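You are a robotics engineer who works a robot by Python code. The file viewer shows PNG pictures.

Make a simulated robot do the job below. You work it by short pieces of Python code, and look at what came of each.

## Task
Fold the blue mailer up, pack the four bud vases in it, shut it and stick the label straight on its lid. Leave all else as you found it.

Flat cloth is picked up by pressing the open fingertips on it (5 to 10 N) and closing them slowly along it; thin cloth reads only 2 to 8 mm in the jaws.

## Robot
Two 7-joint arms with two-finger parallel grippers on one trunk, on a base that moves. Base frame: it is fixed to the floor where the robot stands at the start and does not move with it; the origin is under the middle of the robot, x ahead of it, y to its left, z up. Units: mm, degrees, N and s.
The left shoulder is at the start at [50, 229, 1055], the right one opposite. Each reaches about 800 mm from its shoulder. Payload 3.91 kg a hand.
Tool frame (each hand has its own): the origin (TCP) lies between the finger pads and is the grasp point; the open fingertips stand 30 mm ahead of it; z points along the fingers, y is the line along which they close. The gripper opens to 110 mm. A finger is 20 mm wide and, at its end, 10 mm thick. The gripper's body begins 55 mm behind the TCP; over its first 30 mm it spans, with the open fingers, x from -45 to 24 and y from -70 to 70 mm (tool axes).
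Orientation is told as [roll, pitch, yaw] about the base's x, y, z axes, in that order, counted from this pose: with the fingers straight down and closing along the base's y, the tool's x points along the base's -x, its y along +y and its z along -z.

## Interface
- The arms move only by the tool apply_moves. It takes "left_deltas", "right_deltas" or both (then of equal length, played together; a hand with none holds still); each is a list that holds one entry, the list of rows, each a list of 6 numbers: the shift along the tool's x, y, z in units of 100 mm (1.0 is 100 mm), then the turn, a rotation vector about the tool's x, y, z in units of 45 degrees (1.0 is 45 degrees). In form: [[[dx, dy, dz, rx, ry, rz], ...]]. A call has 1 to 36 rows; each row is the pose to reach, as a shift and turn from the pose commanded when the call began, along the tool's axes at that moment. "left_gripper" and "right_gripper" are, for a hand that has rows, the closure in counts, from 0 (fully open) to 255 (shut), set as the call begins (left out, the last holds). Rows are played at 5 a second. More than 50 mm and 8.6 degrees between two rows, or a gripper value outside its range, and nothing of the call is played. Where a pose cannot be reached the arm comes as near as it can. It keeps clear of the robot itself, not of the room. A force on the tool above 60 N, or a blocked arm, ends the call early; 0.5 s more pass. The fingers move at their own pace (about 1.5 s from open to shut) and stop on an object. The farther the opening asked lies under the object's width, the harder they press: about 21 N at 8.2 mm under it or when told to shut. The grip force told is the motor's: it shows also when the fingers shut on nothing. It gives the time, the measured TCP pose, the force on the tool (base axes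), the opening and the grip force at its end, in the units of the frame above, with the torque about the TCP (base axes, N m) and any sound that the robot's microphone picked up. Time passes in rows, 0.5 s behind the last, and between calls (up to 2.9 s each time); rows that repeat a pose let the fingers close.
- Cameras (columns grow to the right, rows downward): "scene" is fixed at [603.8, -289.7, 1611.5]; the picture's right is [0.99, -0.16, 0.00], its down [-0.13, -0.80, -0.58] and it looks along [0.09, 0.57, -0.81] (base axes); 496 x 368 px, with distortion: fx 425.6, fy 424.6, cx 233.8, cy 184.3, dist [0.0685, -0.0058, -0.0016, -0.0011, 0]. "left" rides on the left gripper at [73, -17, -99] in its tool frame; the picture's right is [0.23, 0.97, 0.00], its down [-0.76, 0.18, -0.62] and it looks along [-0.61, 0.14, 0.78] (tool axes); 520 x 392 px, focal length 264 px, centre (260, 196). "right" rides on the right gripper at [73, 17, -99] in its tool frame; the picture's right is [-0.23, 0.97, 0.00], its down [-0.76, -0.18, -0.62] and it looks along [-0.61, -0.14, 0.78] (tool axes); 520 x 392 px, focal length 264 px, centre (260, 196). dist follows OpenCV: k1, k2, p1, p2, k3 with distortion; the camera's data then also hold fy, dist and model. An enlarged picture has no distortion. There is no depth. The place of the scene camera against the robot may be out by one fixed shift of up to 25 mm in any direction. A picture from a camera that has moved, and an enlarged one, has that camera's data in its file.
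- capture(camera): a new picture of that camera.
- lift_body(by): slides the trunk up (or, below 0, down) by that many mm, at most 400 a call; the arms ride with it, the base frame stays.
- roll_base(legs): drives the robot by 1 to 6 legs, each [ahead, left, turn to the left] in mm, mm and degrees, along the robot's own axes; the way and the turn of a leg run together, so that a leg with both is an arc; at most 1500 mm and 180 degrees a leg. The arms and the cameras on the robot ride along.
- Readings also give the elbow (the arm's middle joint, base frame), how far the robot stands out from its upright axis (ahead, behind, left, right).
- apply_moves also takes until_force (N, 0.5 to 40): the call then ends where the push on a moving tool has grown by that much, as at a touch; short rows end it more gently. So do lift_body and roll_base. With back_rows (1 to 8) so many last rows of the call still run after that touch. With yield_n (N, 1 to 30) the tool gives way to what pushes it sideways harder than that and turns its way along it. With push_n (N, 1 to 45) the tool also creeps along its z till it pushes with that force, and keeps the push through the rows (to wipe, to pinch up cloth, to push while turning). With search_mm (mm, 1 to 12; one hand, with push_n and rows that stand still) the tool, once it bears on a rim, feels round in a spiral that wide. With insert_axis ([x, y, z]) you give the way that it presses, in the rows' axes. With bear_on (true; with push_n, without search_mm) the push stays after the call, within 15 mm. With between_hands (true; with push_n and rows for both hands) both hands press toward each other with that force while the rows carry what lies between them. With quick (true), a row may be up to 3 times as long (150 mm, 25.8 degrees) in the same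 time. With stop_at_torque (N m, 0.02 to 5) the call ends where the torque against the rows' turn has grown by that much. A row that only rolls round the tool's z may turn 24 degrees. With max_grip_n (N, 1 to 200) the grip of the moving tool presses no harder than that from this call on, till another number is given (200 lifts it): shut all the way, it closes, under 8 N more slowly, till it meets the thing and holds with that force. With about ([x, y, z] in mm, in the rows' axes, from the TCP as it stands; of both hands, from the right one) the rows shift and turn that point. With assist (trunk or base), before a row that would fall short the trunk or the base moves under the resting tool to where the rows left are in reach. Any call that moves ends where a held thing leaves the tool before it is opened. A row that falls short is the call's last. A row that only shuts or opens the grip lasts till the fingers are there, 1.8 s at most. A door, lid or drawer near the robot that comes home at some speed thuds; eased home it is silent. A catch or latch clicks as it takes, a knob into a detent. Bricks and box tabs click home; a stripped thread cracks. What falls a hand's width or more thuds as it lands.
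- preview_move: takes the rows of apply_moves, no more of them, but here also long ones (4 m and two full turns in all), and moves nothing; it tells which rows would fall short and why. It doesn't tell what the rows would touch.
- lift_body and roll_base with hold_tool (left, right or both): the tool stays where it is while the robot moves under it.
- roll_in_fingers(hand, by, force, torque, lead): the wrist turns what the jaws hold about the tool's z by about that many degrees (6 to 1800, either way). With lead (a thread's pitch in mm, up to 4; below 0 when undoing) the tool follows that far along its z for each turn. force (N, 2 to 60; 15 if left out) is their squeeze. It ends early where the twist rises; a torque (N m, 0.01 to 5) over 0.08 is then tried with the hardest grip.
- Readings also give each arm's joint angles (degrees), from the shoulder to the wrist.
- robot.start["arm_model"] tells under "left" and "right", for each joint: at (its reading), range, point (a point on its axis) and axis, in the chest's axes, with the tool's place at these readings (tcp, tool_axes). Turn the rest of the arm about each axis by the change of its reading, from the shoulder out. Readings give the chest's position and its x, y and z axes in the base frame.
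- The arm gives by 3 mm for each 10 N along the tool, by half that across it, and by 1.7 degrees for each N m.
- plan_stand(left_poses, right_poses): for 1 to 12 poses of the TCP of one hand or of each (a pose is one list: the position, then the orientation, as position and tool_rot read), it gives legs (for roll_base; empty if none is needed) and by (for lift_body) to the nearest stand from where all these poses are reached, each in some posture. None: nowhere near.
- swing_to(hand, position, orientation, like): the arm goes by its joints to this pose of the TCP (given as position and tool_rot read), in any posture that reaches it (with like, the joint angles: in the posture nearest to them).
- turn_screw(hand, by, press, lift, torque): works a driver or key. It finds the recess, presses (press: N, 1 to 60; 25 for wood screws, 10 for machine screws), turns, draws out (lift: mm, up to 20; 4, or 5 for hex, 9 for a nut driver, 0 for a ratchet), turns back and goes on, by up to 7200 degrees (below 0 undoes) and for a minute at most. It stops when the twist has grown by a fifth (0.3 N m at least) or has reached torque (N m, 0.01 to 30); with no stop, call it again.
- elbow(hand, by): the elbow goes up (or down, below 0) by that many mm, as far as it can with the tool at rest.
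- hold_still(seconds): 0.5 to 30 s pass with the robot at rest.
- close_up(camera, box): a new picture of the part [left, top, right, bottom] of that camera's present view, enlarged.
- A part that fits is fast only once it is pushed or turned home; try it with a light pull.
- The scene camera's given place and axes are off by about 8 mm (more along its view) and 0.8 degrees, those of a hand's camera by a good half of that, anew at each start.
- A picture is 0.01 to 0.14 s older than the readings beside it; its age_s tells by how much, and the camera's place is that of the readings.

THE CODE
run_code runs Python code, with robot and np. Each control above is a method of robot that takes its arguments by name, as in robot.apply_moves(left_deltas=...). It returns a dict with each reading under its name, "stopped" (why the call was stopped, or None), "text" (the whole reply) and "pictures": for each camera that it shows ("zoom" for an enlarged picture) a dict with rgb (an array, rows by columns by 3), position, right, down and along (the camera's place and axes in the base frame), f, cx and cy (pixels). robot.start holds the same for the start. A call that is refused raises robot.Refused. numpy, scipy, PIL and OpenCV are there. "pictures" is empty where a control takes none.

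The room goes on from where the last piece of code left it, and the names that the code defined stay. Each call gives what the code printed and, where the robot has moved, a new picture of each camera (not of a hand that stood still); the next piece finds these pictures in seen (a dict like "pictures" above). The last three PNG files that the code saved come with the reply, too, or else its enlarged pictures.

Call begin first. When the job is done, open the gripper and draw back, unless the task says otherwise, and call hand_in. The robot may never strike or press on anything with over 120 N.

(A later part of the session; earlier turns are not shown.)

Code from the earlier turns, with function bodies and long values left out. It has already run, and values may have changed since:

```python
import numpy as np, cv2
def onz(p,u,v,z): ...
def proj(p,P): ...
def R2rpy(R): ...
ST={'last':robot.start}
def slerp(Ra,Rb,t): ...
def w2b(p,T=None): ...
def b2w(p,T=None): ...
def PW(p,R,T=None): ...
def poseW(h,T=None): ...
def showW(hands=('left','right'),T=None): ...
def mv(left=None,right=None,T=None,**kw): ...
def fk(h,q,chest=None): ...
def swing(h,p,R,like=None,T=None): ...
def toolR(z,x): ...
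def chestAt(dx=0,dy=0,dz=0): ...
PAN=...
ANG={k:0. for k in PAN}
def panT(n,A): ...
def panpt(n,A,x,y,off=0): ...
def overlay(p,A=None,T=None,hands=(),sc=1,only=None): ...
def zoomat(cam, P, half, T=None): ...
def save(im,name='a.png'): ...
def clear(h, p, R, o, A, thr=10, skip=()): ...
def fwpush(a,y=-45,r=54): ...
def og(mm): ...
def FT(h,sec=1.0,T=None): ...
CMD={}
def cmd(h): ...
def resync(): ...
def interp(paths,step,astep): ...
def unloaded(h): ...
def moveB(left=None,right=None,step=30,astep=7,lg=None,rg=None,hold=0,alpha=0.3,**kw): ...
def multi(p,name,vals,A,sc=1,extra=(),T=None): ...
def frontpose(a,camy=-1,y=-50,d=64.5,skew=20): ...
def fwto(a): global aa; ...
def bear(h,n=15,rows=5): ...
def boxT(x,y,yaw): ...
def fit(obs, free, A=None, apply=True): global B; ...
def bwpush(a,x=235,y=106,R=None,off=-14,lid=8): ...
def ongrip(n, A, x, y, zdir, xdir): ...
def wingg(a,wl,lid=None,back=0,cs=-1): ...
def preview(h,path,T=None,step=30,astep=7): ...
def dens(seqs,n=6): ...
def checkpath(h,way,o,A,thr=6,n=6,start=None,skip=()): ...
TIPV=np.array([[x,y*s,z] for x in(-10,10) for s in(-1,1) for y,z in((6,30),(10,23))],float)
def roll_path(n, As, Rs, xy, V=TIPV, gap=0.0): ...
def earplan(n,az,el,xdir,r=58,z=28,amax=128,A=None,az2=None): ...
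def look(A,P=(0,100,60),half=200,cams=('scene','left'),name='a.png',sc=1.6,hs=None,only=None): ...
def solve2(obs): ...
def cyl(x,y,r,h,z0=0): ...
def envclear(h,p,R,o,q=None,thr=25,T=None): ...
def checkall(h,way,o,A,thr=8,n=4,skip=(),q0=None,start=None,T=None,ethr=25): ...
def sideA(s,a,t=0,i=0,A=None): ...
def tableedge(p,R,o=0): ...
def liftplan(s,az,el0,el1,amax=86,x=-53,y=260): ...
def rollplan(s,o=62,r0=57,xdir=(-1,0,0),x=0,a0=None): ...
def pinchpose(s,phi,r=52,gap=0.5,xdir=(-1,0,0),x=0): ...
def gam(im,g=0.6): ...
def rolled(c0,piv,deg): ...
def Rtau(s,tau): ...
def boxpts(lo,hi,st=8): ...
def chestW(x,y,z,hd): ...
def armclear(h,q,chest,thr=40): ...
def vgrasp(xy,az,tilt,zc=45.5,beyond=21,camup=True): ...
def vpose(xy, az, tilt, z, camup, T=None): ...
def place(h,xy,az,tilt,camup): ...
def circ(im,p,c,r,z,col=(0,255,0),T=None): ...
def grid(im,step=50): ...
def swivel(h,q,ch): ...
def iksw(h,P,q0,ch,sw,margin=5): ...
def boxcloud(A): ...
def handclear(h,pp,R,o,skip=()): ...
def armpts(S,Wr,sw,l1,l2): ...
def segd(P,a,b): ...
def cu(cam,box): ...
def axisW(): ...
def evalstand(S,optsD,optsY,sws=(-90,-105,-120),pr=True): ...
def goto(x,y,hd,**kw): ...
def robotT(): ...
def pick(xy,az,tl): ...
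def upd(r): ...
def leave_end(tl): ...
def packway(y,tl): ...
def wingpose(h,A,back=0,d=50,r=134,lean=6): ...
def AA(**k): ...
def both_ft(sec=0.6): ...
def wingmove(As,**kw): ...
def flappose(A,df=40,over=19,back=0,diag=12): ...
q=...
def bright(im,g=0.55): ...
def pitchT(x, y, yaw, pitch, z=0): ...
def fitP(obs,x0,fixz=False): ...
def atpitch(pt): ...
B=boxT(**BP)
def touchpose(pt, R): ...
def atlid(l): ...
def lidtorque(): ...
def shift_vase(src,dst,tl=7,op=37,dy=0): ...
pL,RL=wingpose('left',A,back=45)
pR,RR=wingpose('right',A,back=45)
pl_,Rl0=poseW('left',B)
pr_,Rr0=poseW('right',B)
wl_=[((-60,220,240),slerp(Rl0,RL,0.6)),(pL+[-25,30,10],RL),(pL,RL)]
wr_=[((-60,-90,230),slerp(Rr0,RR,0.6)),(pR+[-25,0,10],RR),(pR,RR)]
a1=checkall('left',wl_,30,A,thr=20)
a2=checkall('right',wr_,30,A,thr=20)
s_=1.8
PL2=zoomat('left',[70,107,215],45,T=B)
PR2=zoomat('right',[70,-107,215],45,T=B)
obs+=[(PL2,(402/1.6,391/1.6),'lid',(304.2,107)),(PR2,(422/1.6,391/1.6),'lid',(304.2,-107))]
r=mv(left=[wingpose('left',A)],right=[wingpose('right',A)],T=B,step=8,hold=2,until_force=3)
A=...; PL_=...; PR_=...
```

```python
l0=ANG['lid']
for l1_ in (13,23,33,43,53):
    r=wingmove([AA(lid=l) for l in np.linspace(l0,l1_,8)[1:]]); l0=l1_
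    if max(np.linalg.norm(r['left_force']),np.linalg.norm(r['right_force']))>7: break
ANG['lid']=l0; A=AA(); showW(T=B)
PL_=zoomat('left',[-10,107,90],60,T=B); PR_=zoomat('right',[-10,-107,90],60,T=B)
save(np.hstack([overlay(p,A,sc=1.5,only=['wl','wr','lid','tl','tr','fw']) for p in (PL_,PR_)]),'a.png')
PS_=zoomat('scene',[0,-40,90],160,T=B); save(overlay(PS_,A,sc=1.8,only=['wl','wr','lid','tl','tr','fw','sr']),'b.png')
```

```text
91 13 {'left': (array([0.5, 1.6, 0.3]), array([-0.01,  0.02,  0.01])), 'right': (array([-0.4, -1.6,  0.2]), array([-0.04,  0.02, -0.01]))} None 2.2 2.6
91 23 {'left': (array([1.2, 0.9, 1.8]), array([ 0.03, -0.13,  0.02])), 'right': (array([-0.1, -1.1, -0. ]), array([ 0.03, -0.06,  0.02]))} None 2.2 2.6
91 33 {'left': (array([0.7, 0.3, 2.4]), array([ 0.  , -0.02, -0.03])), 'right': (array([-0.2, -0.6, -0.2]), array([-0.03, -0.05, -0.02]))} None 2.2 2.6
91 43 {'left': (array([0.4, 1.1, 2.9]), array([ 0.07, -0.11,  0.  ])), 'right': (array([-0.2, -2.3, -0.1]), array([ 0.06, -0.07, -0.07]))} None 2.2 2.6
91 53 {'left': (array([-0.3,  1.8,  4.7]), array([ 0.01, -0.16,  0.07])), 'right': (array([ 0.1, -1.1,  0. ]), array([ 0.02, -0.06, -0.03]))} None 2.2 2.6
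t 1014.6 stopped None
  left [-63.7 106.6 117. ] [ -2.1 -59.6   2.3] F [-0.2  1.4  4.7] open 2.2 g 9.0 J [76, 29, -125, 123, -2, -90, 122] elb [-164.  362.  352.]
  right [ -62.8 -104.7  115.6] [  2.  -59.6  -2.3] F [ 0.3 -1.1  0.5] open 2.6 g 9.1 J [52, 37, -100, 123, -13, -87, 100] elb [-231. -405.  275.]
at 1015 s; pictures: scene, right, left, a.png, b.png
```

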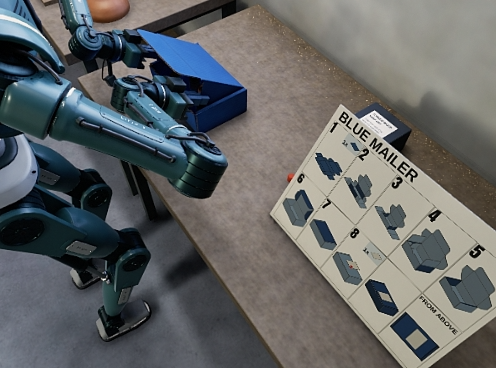

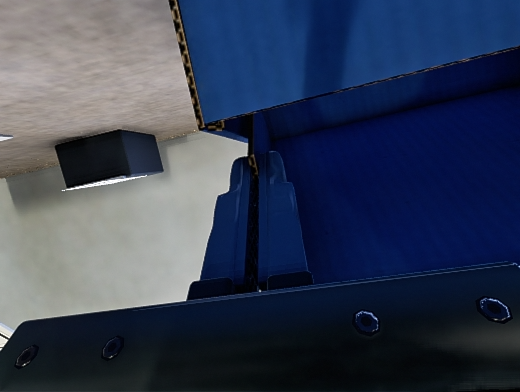

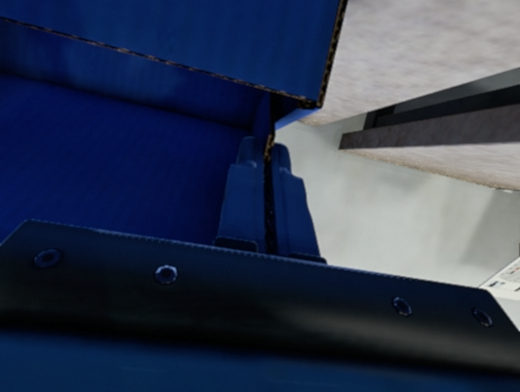

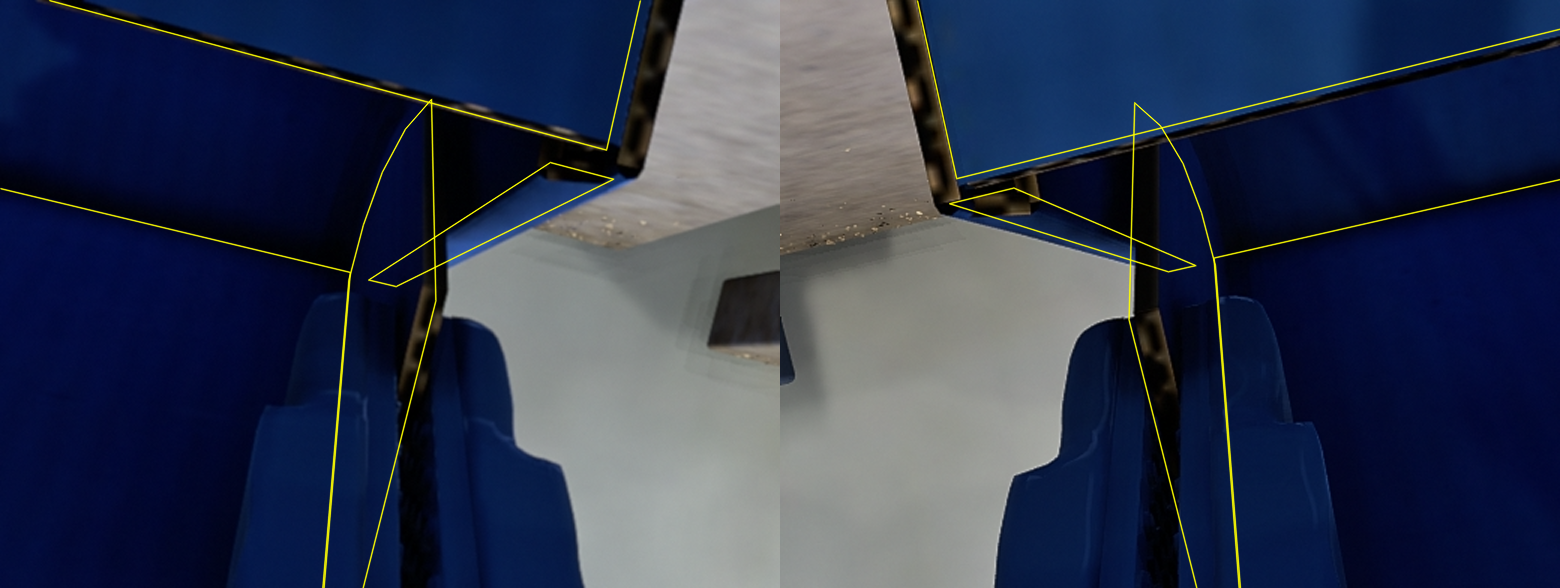

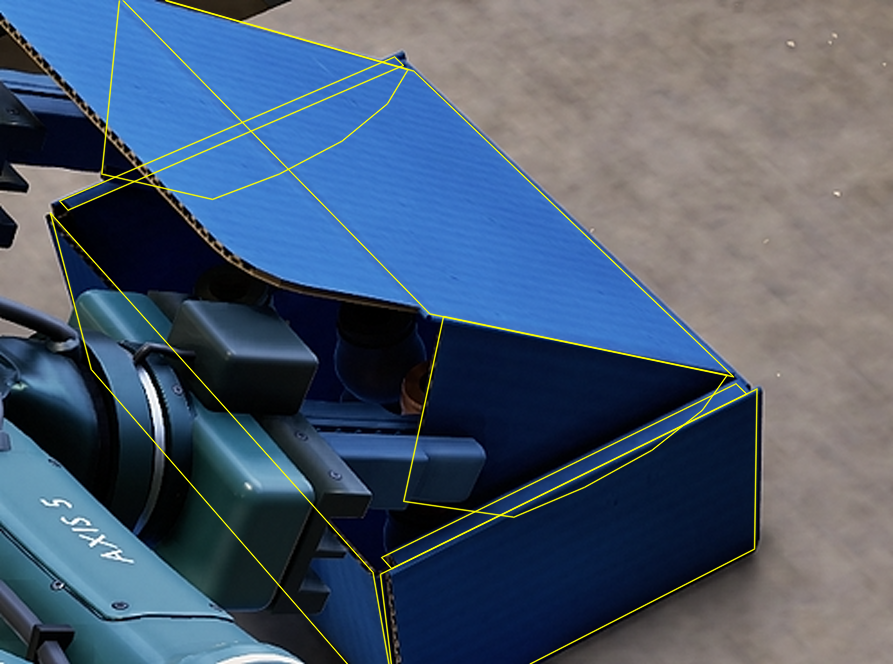

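```python
pp,R=b2w(cmd('right')[0],B),B[:3,:3].T@cmd('right')[1]
mv(right=[(pp,R)],T=B,rg=og(14),hold=5)
mv(right=[(pp-42*R[:,2]+[0,-1,0],R)],T=B,step=8,hold=1)
pp,R=poseW('right',B)
mv(right=[(pp+[0,-40,0],R),(pp+[15,-100,10],R),(pp+[60,-190,70],R)],T=B,step=22,hold=1); showW(T=B); print(both_ft())
PAN['wl'][3][-1][0]=295; PAN['wr'][3][-1][0]=295
def flappose(A,df=42,over=15,back=0,diag=4):
    zd=np.array([-np.sin(np.radians(diag)),np.cos(np.radians(diag)),0]); c=np.array([304.2+df,-101.5+over,0])-(30+back)*zd
    return ongrip('tuck',A,c[0],c[1],zd,[-1,0,0])
q=[32,55,-55,95,-25,55,20]
for a,bk in ((AA(),150),(AA(),50),(AA(),0),(AA(tuck=35),0),(AA(tuck=70),0),(AA(tuck=102),0),(AA(tuck=102,lid=61),0),(AA(tuck=102,lid=67),0),(AA(tuck=98,lid=67),30)):
    p_,R_=flappose(a,back=bk); q,e=iksw('right',PW(p_,R_,B),q,chestAt(),110)
    print(round(a['lid']),a['tuck'],bk,p_.round(0),q.round(0).astype(int),round(e,1),'tip',panpt('tuck',a,376,0,-1.2).round(1),clear('right',p_,R_,2.3,a,9,skip=('tuck',)))
```

```text
t 1020.5 stopped None
  left [-63.5 106.7 116. ] [ -1.7 -59.8   2.1] F [-0.5  0.3  3.3] open 2.2 g 9.1 J [75, 29, -126, 123, -3, -91, 122] elb [-165.  365.  355.]
  right [ -38.2 -296.9  208.4] [  2.  -59.6  -2.3] F [-0.5  0.3  0.2] open 13.5 g 0.1 J [65, 80, -95, 134, 1, -54, 92] elb [-367. -531.  402.]
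{'left': (array([-0.5,  0.2,  1.6]), array([ 0.05, -0.1 ,  0.02])), 'right': (array([0. , 0.1, 0.2]), array([-0.  ,  0.01,  0.04]))}
Traceback (most recent call last):
  File "code186", line 6, in <module>
    PAN['wl'][3][-1][0]=295; PAN['wr'][3][-1][0]=295
    ~~~~~~~~~~~~~~~~^^^
TypeError: 'tuple' object does not support item assignment
at 1021 s; pictures: scene, right
```

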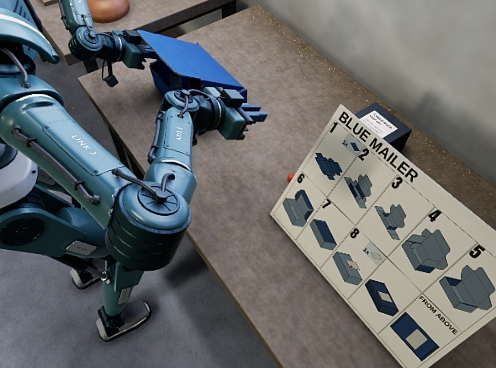

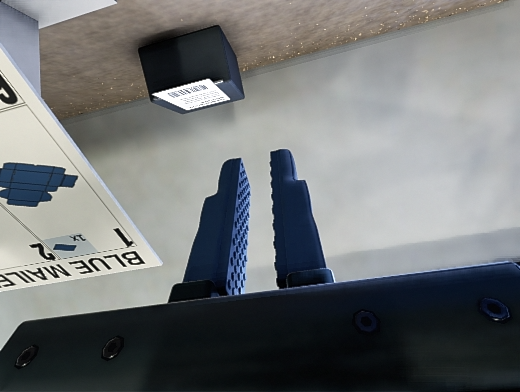

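```python
def flappose(A,df=42,over=15,back=0,diag=4):
    zd=np.array([-np.sin(np.radians(diag)),np.cos(np.radians(diag)),0]); c=np.array([304.2+df,-101.5+over,0])-(30+back)*zd
    return ongrip('tuck',A,c[0],c[1],zd,[-1,0,0])
q=[32,55,-55,95,-25,55,20]
for a,bk in ((AA(),130),(AA(),50),(AA(),0),(AA(tuck=35),0),(AA(tuck=70),0),(AA(tuck=102),0),(AA(tuck=102,lid=61),0),(AA(tuck=102,lid=67),0),(AA(tuck=98,lid=67),30)):
    p_,R_=flappose(a,back=bk); q,e=iksw('right',PW(p_,R_,B),q,chestAt(),110)
    print(round(a['lid']),a['tuck'],bk,p_.round(0),q.round(0).astype(int),round(e,1),'tip',panpt('tuck',a,376,0,-1.2).round(1),clear('right',p_,R_,2.3,a,9,skip=('tuck',)),envclear('right',p_,R_,2.3,q,60))
    if bk==130: qpre=q.copy()
q0=np.array(ST['last']['right_joint angles'])
for t in np.linspace(0,1,9):
    q=q0+(qpre-q0)*t; Pb,Rb,_=fk('right',q); p_,R_=b2w(Pb,B),B[:3,:3].T@Rb
    print(p_.round(0),clear('right',p_,R_,14,ANG,60),envclear('right',p_,R_,14,q,60))
```

```text
53 0 130 [ -87. -246.  200.] [  7  55 -19  92 -35  75  29] 0.0 tip [-101.2    0.   211.8] {} {'cam:sheet': 41.0, 'brk:sheet': 49.0}
53 0 50 [ -82. -166.  196.] [ 15  54 -33  98 -36  60  30] 0.0 tip [-101.2    0.   211.8] {} {}
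53 0 0 [ -80. -116.  194.] [ 22  51 -44 101 -35  52  29] 0.0 tip [-101.2    0.   211.8] {} {}
53 35 0 [ -88. -116.  169.] [ 19  50 -44  98 -33  53 -12] 0.0 tip [-115.9    0.   171.2] {} {}
53 70 0 [ -81. -116.  144.] [ 20  46 -47  90 -29  57 -53] 0.0 tip [-104.7    0.   129.5] {} {}
53 102 0 [ -62. -116.  128.] [ 25  43 -51  81 -27  63 -89] 0.0 tip [-75.    0.  103.3] {'tip+:wr': -1.8, 'fin+:wr': -1.4} {}
61 102 0 [ -68. -116.  108.] [ 24  41 -52  77 -27  65 -99] 0.0 tip [-76.9   0.   82. ] {'tip+:wr': -1.8, 'fin+:wr': -1.4} {}
67 102 0 [ -70. -116.   93.] [  24   39  -53   74  -27   67 -107] 0.0 tip [-76.4   0.   66. ] {'tip+:fw': 8.9, 'tip-:fw': 5.0, 'fin+:fw': 8.0, 'fin-:fw': 3.3, 'fin+:efr': 1.8, 'fin-:efr': 4.6, 'tip+:wr': -1.8, 'fin+:wr': -1.4, 'fin+:sr': -1.8, 'fin-:sr': 1.0, 'tip+:tr': 4.7, 'tip-:tr': 5.7, 'fin+:tr': -1.6, 'fin-:tr': 1.1, 'tip+:ir': 4.7, 'tip-:ir': 5.7, 'fin+:ir': -1.5, 'fin-:ir': 1.6} {'wrist:knob': 56.6}
67 98 30 [ -74. -146.   92.] [  21   41  -47   73  -29   71 -102] 0.0 tip [-81.2   0.   67.2] {'tip+:fw': 5.8, 'tip-:fw': 4.7, 'tip+:efr': 3.7, 'tip-:efr': 6.3, 'tip+:sr': 0.0, 'tip-:sr': 3.0, 'tip+:tr': 0.2, 'tip-:tr': 3.8, 'tip+:ir': 3.5, 'tip-:ir': 5.5} {'wrist:sheet': 38.1, 'fore:sheet': 47.8, 'wrist:knob': 57.5, 'wrist:plate': 45.8}
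[ -39. -297.  207.] {} {}
[ -10. -255.  220.] {} {}
[   5. -220.  234.] {} {}
[  10. -194.  246.] {} {}
[   4. -180.  252.] {} {}
[  -8. -179.  250.] {} {}
[ -27. -191.  240.] {} {}
[ -53. -214.  223.] {} {}
[ -87. -246.  200.] {} {'cam:sheet': 41.0, 'brk:sheet': 49.0}
at 1021 s; pictures: none, as the robot has not moved
```

```python
A=AA()
p_,R_=flappose(A,back=125); p_=p_+[0,0,25]; qpre,e=iksw('right',PW(p_,R_,B),qpre,chestAt(),108); print(qpre.round(0),e)
swing('right',p_,R_,like=qpre,T=B); CMD.pop('right',None); showW(T=B)
mv(right=[flappose(A,back=45)],T=B,step=18,hold=2,rg=og(24),max_grip_n=200); showW(T=B)
PR_=zoomat('right',[-70,-100,180],70,T=B); PS_=zoomat('scene',[-30,-70,130],150,T=B)
save(np.hstack([overlay(p,A,sc=1.6,only=['wl','wr','lid','tuck','tr','fw','sr'])[:585] for p in (PS_,PR_)]),'a.png')
```

```text
[  9.  59. -20.  95. -33.  72.  31.] 3.4836555737998695e-13
t 1024.4 stopped None
  left [-63.4 106.7 116. ] [ -1.7 -59.8   2.1] F [-0.2  0.4  1.2] open 2.2 g 9.1 J [75, 29, -126, 123, -3, -91, 122] elb [-162.  359.  351.]
  right [ -87.5 -242.1  224.2] [-87.2 -36.4 174.9] F [-0.3 -0.5  1. ] open 13.5 g 0.0 J [9, 59, -21, 95, -32, 71, 30] elb [-392. -491.  275.]
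t 1026.0 stopped None
  left [-63.4 106.7 116. ] [ -1.9 -59.8   2.2] F [0.6 0.1 1.4] open 2.2 g 8.4 J [75, 29, -126, 123, -3, -91, 122] elb [-162.  359.  351.]
  right [ -82.3 -160.2  196. ] [-87.2 -36.4 175. ] F [-0.3 -0.3  0.3] open 24.4 g 0.1 J [13, 50, -29, 98, -40, 62, 32] elb [-371. -462.  240.]
at 1026 s; pictures: scene, right, a.png
```

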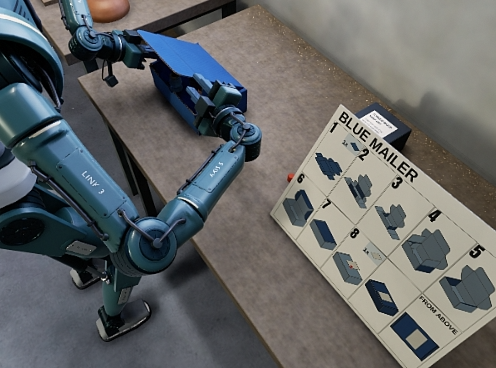

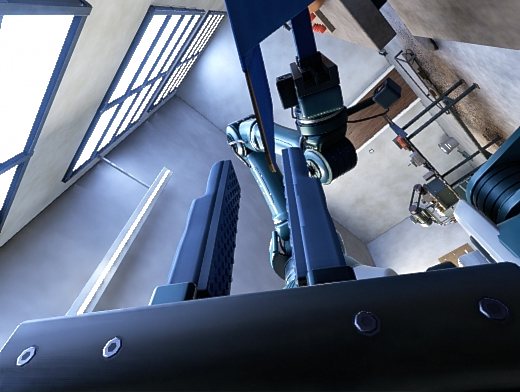

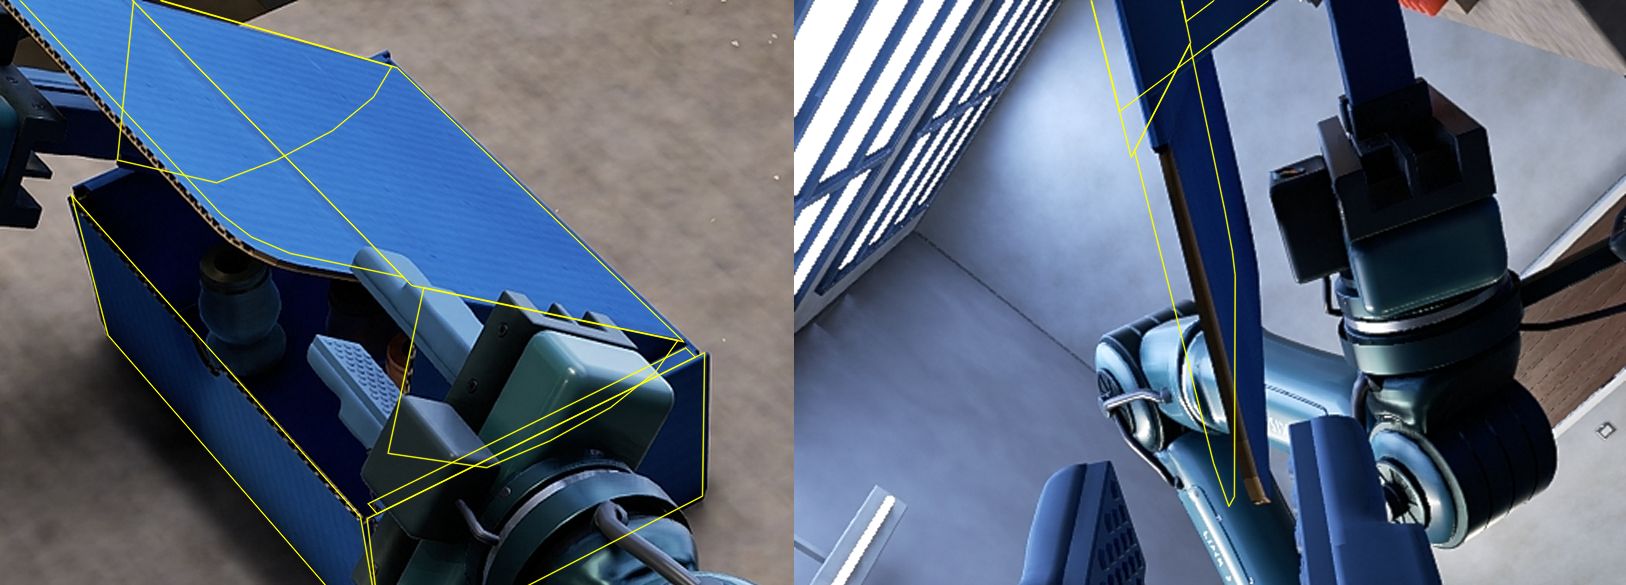

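```python
PS_=zoomat('scene',[-10,-60,120],125,T=B); PR2=zoomat('right',[-45,-107,165],40,T=B)
save(np.hstack([grid(cv2.resize(bright(p['rgb'],0.7),None,fx=1.8,fy=1.8,interpolation=cv2.INTER_CUBIC))[:660] for p in (PS_,PR2)]),'a.png')
for p in (PS_,PR2): print([ (n,xy,(proj(p,w2b(panpt(n,A,*xy),B))*1.8).round(0)) for n,xy in (('lid',(304.2,-107)),('lid',(154.7,-107)),('tuck',(376,-82)),('sr',(78.5,-196.7)),('sr',(-78.5,-196.7)),('sr',(78.5,-117.8)))])
```

```text
[('lid', (304.2, -107), array([422., 342.])), ('lid', (154.7, -107), array([796., 419.])), ('tuck', (376, -82), array([160., 244.])), ('sr', (78.5, -196.7), array([825., 434.])), ('sr', (-78.5, -196.7), array([360., 663.])), ('sr', (78.5, -117.8), array([822., 632.]))]
[('lid', (304.2, -107), array([441., 377.])), ('lid', (154.7, -107), array([ -719., -4162.])), ('tuck', (376, -82), array([617., 955.])), ('sr', (78.5, -196.7), array([-1077., -5058.])), ('sr', (-78.5, -196.7), array([1690., -342.])), ('sr', (78.5, -117.8), array([  1033., -30448.]))]
at 1026 s; pictures: a.png
```

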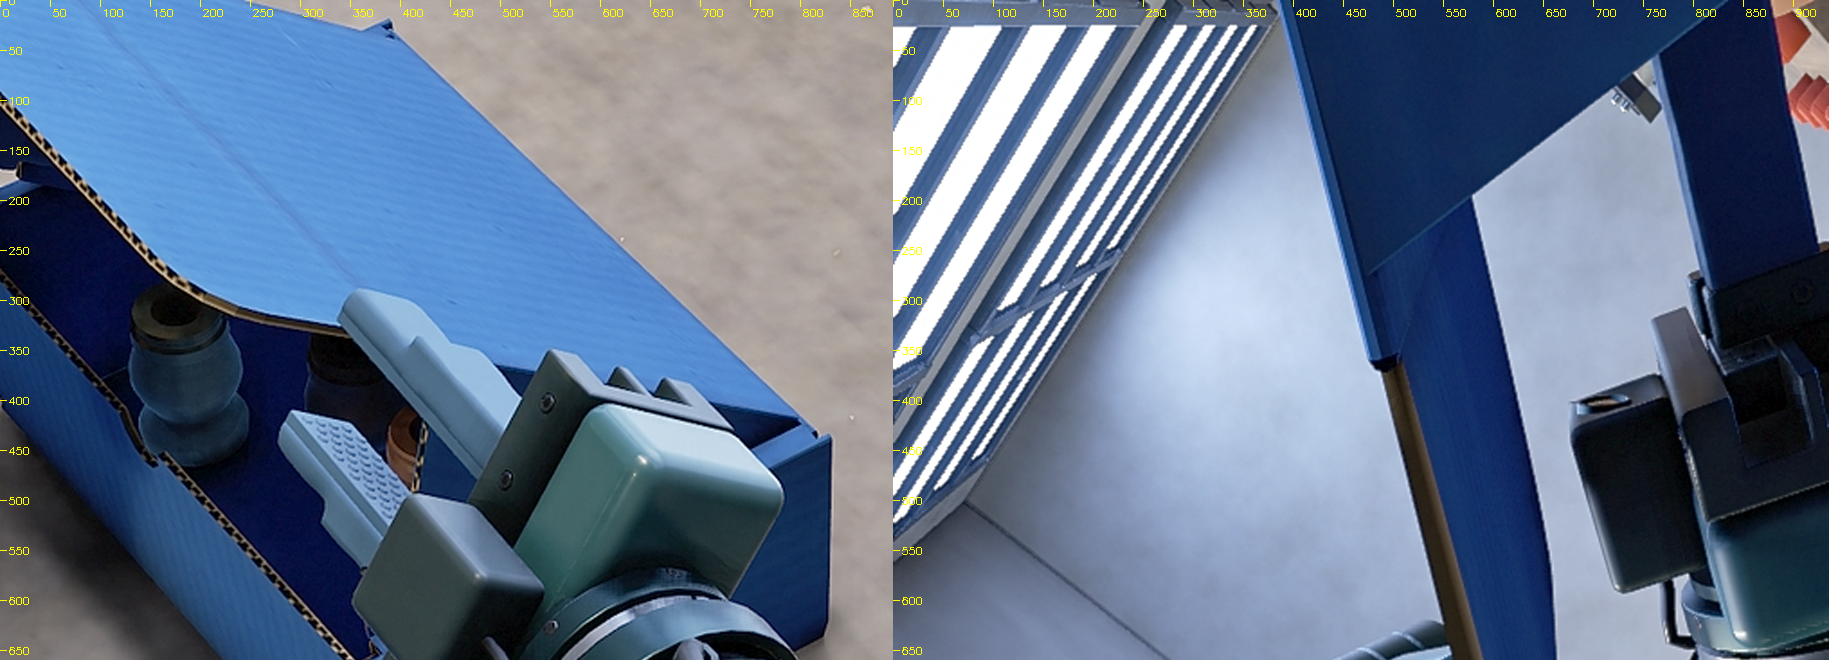

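```python
s_=1.8
obs=[(PR2,(487/s_,364/s_),'lid',(304.2,-107)),(PS_,(829/s_,437/s_),'sr',(78.5,-196.7)),(PS_,(827/s_,635/s_),'sr',(78.5,-117.8)),(PS_,(801/s_,416/s_),'lid',(154.7,-107)),(PS_,(388/s_,21/s_),'sl',(78.5,196.7))]
fit(obs,['x','lid']); A=AA()
mv(right=[flappose(A,back=30)],T=B,step=10,hold=1)
r=mv(right=[flappose(A)],T=B,step=6,hold=1,until_force=3); print(r['stopped'])
mv(right=[flappose(A)],T=B,rg=255,hold=6,max_grip_n=14); print(both_ft(),ST['last']['right_opening'])
if 1.5<ST['last']['right_opening']<4:
    pp,R=b2w(cmd('left')[0],B),B[:3,:3].T@cmd('left')[1]
    mv(left=[(pp,R)],T=B,lg=og(14),hold=5,max_grip_n=200); print(both_ft())
    mv(left=[(pp-42*R[:,2]+[0,1,0],R)],T=B,step=8,hold=1)
    pp,R=poseW('left',B)
    Rv_=toolR([0,0,-1],[0,1,0])
    def lidtouch(A,r_=75,y=35,gap=0,R=Rv_):
        Tp=panT('lid',A); nrm=Tp[:3,2]; V=TIPV@R.T; d=V@nrm; c=V[d>d.max()-0.5].mean(0)
        return w2b([154.7+r_,y,-gap],Tp)-c,R
    wl_=[(pp+[0,45,0],R),(pp+[10,105,10],R),(np.array([-40,205,220.]),slerp(R,Rv_,0.6)),(np.array([10,130,225.]),Rv_),lidtouch(A,gap=25),lidtouch(A,gap=6)]
    print(wl_[-1][0]); checkall('left',wl_,10,A,thr=15)
showW(T=B)
```

```text
{'x': 148.5, 'lid': 54.7} res mm [0.5 1.3 1.7 1.3 1.3]
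None
{'left': (array([-0.5,  0.2,  0.5]), array([ 0.07, -0.16,  0.04])), 'right': (array([0.7, 0. , 0.5]), array([-0.04, -0.01,  0.07]))} 2.0
{'left': (array([-0.2,  0.1,  0.1]), array([-0.  ,  0.02,  0.01])), 'right': (array([0.5, 0.2, 1.1]), array([-0.07, -0.06,  0.01]))}
[ 24.53764306  35.         157.90735375]
left worst {'tip-:lid': 1.9, 'tip+:lid': 12.3, 'fin-:lid': 14.6} ik err 0.0 qmin [  76.    7. -145.   74.  -13.  -97.  -35.] qmax [ 127.   57. -125.  138.  114.  -38.  122.]
t 1034.7 stopped None
  left [-98.9 108.  138.1] [ -1.3 -59.4   1.7] F [-0.3 -0.6 -0.6] open 13.4 g 0.1 J [75, 29, -126, 131, -3, -98, 121] elb [-167.  366.  351.]
  right [ -82.3 -116.9  190.9] [-87.2 -34.5 175.3] F [ 0.5 -0.   0.5] open 2.0 g 12.6 J [15, 46, -33, 100, -45, 56, 33] elb [-357. -443.  222.]
at 1035 s; pictures: scene, right, left
```

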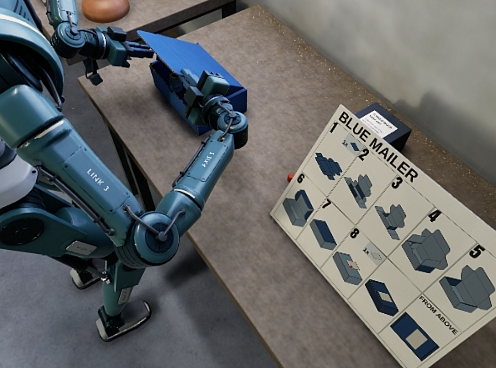

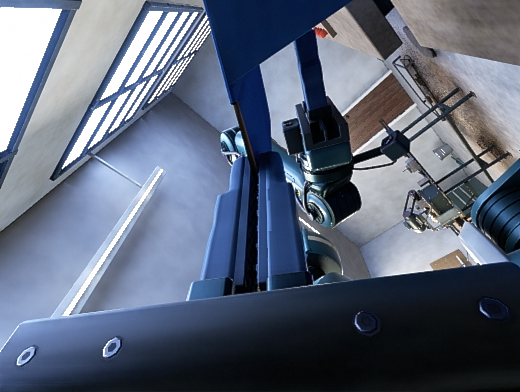

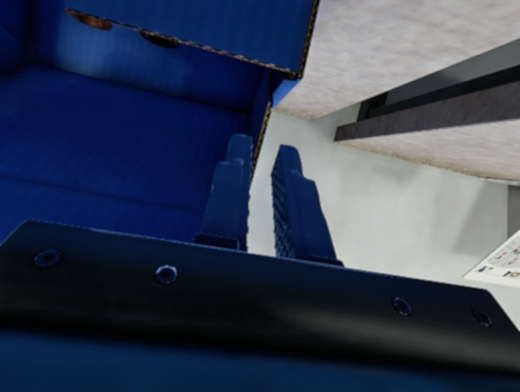

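```python
mv(left=wl_[:2],T=B,step=20,hold=1,lg=255)
r=upd(robot.elbow(hand='left',by=-45)); CMD.pop('left',None); showW(('left',),T=B)
checkall('left',wl_[2:],0,A,thr=15)
mv(left=wl_[2:],T=B,step=22,astep=6,hold=2)
r=mv(left=[lidtouch(A,gap=-4)],T=B,step=1.0,until_force=2.0); showW(T=B); print(lidtouch(A)[0].round(1),both_ft())
PS_=zoomat('scene',[-10,-40,120],150,T=B); PL_=zoomat('left',[20,0,120],110,T=B)
save(np.hstack([overlay(p,A,sc=1.6,only=['wr','lid','tuck','tr','fw','sr'])[:585] for p in (PS_,PL_)]),'a.png')
```

```text
t 1037.6 stopped None
  left [-89.1 212.2 147.9] [ -1.8 -59.6   2.1] F [0.8 0.1 0.3] open 0.0 g 14.1 J [53, 62, -101, 136, -17, -76, 101] elb [-307.  493.  335.]
left worst {'tip-:lid': 4.0, 'tip+:lid': 9.4} ik err 0.0 qmin [  63.   13. -101.   74.    1.  -84.  -31.] qmax [ 93.  68. -98. 138.  92. -56.  82.]
  !! stopped in row 6 (left hand): the force on the tool changed by as much as was asked; the commanded pose now lies on the row's line, as far along as the tool got
t 1044.8 stopped stopped in row 6 (left hand): the force on the tool changed by as much as was asked; the commanded pose now lies on the row's line, as far along as the tool got
  left [ 23.   34.9 153.8] [ -0.2   0.4 -90.1] F [-0.3  0.3  0.2] open 0.0 g 15.0 J [87, 14, -102, 76, 90, -77, -27] elb [-128.  283.  412.]
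  right [ -82.4 -116.8  190.5] [-87.2 -34.6 175.1] F [-0.2  0.9  0.5] open 2.0 g 12.8 J [15, 46, -33, 100, -46, 57, 34] elb [-360. -441.  221.]
[ 21.1  35.  153. ] {'left': (array([ 0.7, -0. ,  0.6]), array([ 0.04, -0.02,  0.  ])), 'right': (array([-0.6,  0.1,  0.3]), array([-0.07, -0.05,  0.01]))}
at 1045 s; pictures: scene, left, a.png
```

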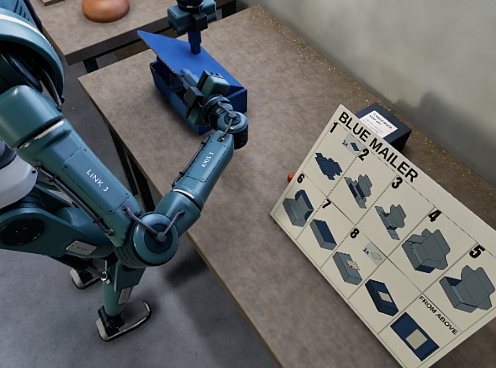

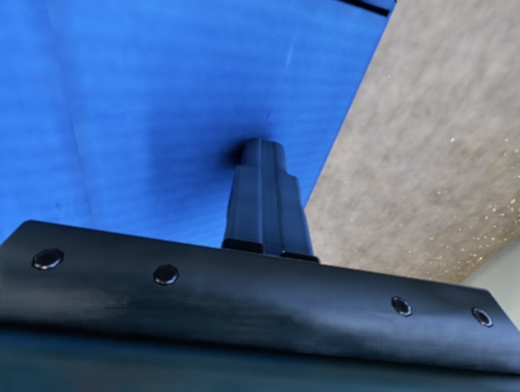

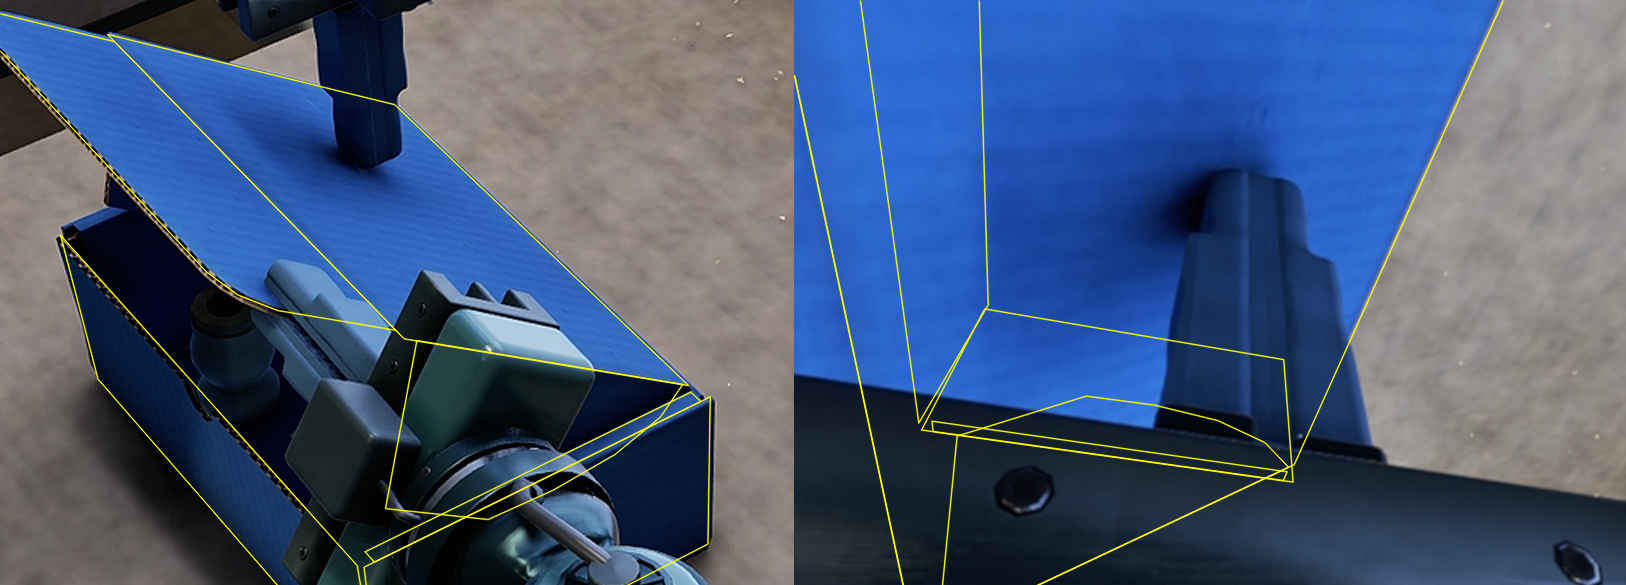

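```python
pp,R=poseW('left',B); mv(left=[(pp+[-0.3,0,-0.5],R)],T=B,hold=1); print(both_ft())
def fold(t0,t1,n=8):
    r=mv(right=[flappose(AA(tuck=t)) for t in np.linspace(t0,t1,n+1)[1:]],T=B,step=8,astep=3.2,hold=1); print(t1,both_ft(),r['stopped'],r['right_opening']); return r
fold(0,20); fold(20,40)
A=AA(tuck=40)
def view(A):
    global PS_,PR_
    PS_=zoomat('scene',[-10,-40,100],150,T=B); PR_=zoomat('right',[-55,-100,130],75,T=B)
    save(np.hstack([overlay(dict(p,rgb=bright(p['rgb'],0.7)),A,sc=1.7,only=['wr','lid','tuck','tr','fw','sr'])[:620] for p in (PS_,PR_)]),'a.png')
view(A)
```

```text
{'left': (array([ 0.2, -0. ,  0.1]), array([ 0.  ,  0.  , -0.01])), 'right': (array([-0.2, -0.1,  0.4]), array([-0.09, -0.01,  0.05]))}
20 {'left': (array([ 0.3, -0.4, -0.1]), array([0.  , 0.01, 0.02])), 'right': (array([-0.2,  0.1, -0.3]), array([-0.06,  0.2 ,  0.02]))} None 2.4
40 {'left': (array([1.4, 0.6, 0.5]), array([-0.02, -0.02, -0.01])), 'right': (array([-1.6, -0. , -0.4]), array([-0.02,  0.23,  0.18]))} None 3.4
at 1052 s; pictures: scene, right, a.png
```

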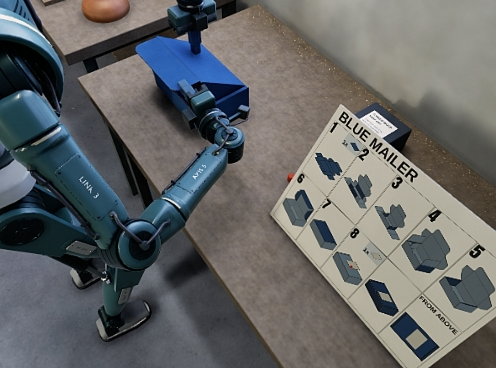

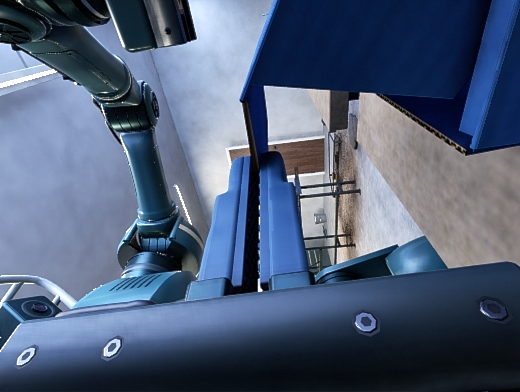

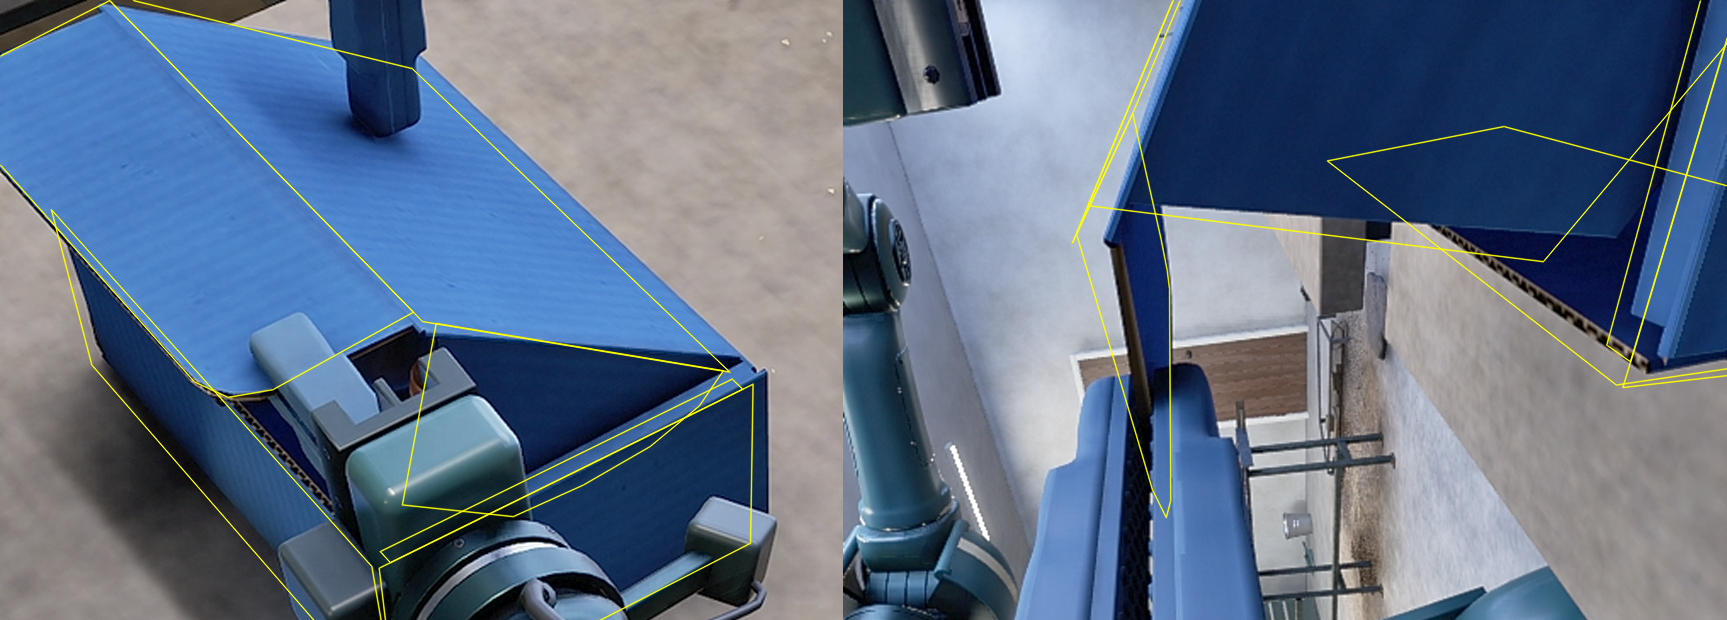

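```python
mv(right=[flappose(AA(tuck=40))],T=B,rg=255,hold=6,max_grip_n=200); print(both_ft(),ST['last']['right_opening'],ST['last']['right_grasp_force']); showW(T=B)
view(A)
```

```text
{'left': (array([2.4, 1.4, 2.3]), array([ 0.03, -0.08,  0.  ])), 'right': (array([-1.6, -0.6, -0.2]), array([-0.08,  0.27,  0.06]))} 2.4 20.7
t 1054.0 stopped None
  left [ 23.5  36.  155.4] [ -0.1   0.4 -90.1] F [2.  0.4 1.6] open 0.0 g 15.0 J [87, 14, -102, 76, 90, -77, -27] elb [-130.  285.  416.]
  right [ -87.6 -117.2  160.4] [-90.1   4.7 176.2] F [-0.9 -0.   0.3] open 2.4 g 20.7 J [8, 38, -25, 96, -51, 63, -8] elb [-382. -415.  190.]
at 1054 s; pictures: scene, a.png
```

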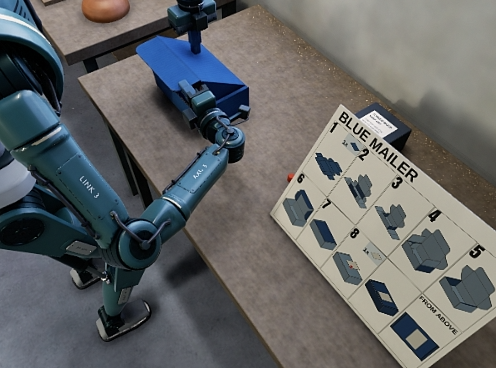

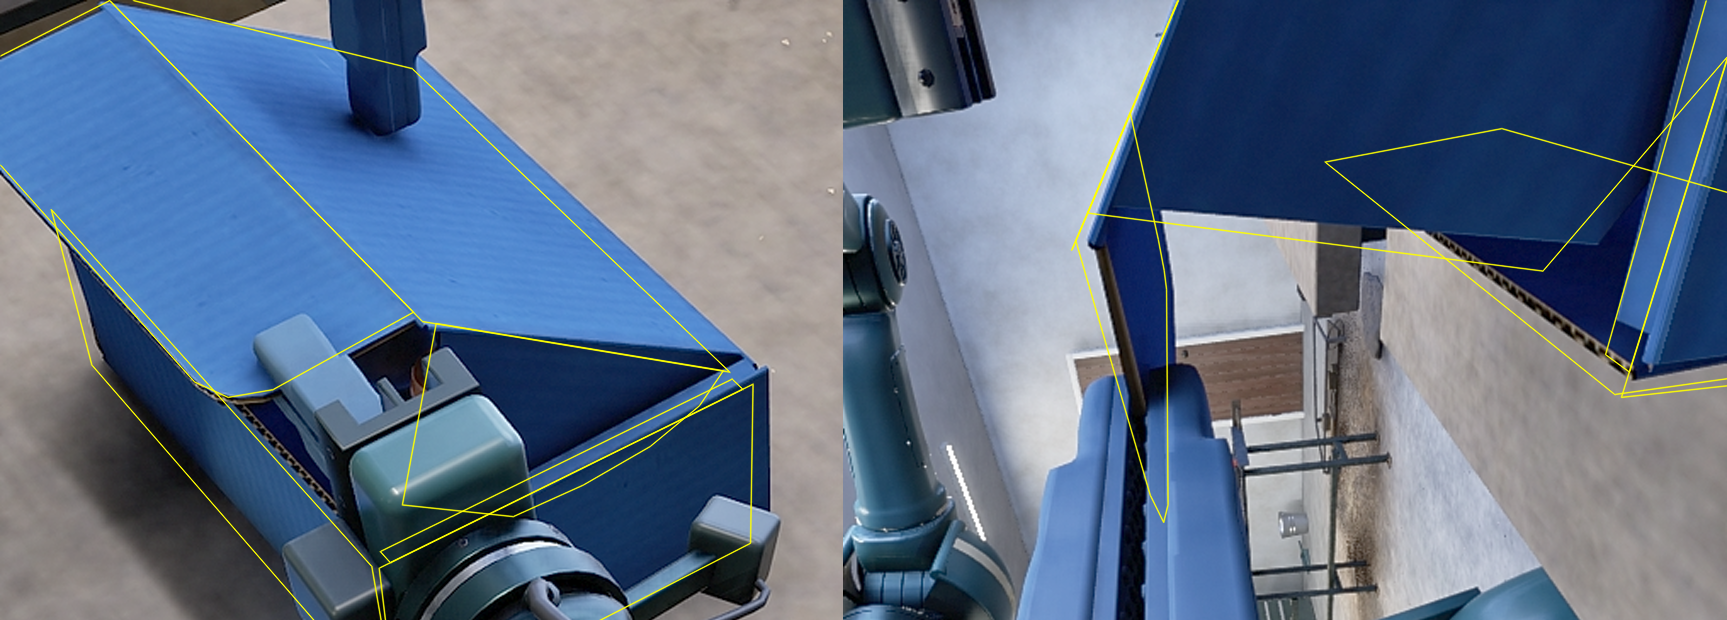

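```python
nl=panT('lid',ANG)[:3,2]
pp,R=b2w(cmd('left')[0],B),B[:3,:3].T@cmd('left')[1]
mv(left=[(pp+3.0*nl,R)],T=B,step=1,hold=2,alpha=0); print(both_ft()); showW(('left',),T=B)
fold(40,52); fold(52,65)
A=AA(tuck=65); view(A)
```

```text
{'left': (array([2.6, 1.4, 1.8]), array([ 0.04, -0.07, -0.03])), 'right': (array([-2.5, -1.8,  0.1]), array([-0.12,  0.26,  0.1 ]))}
t 1055.7 stopped None
  left [ 21.   34.4 153.4] [ -0.1   0.4 -90.1] F [2.8 0.7 1.8] open 0.0 g 15.0 J [87, 14, -102, 77, 90, -77, -27] elb [-130.  284.  415.]
52 {'left': (array([1.4, 1.8, 2.8]), array([0.02, 0.  , 0.05])), 'right': (array([-1.3, -1.7,  0. ]), array([-0.07,  0.3 ,  0.02]))} None 2.3
65 {'left': (array([1.5, 1.6, 4.2]), array([ 0.01, -0.03, -0.02])), 'right': (array([-1.8, -1.1, -0.3]), array([-0.11,  0.28,  0.07]))} None 2.3
at 1061 s; pictures: scene, right, a.png
```

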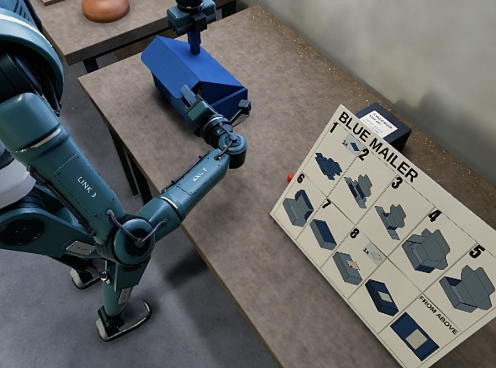

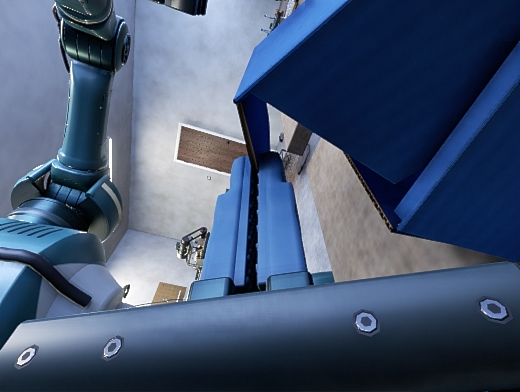

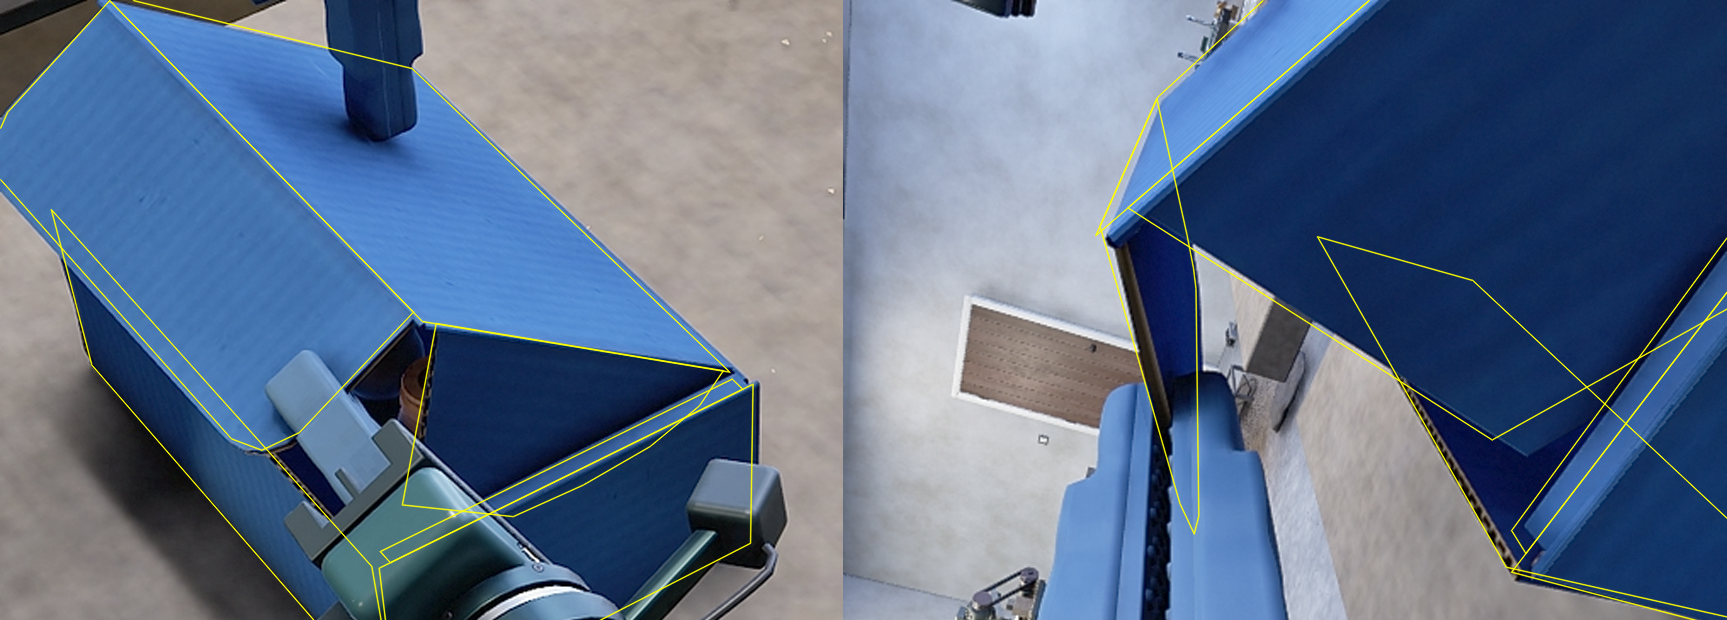

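```python
fold(65,80); fold(80,92)
A=AA(tuck=92); view(A)
```

```text
80 {'left': (array([1.7, 1.1, 3.6]), array([ 0.01,  0.  , -0.01])), 'right': (array([-1.3, -2. , -0. ]), array([-0.06,  0.23, -0.03]))} None 2.0
92 {'left': (array([1.2, 1.4, 3.8]), array([ 0.05, -0.02,  0.02])), 'right': (array([-1.2, -1.9, -0.3]), array([-0.06,  0.18,  0.07]))} None 2.0
at 1066 s; pictures: scene, right, a.png
```

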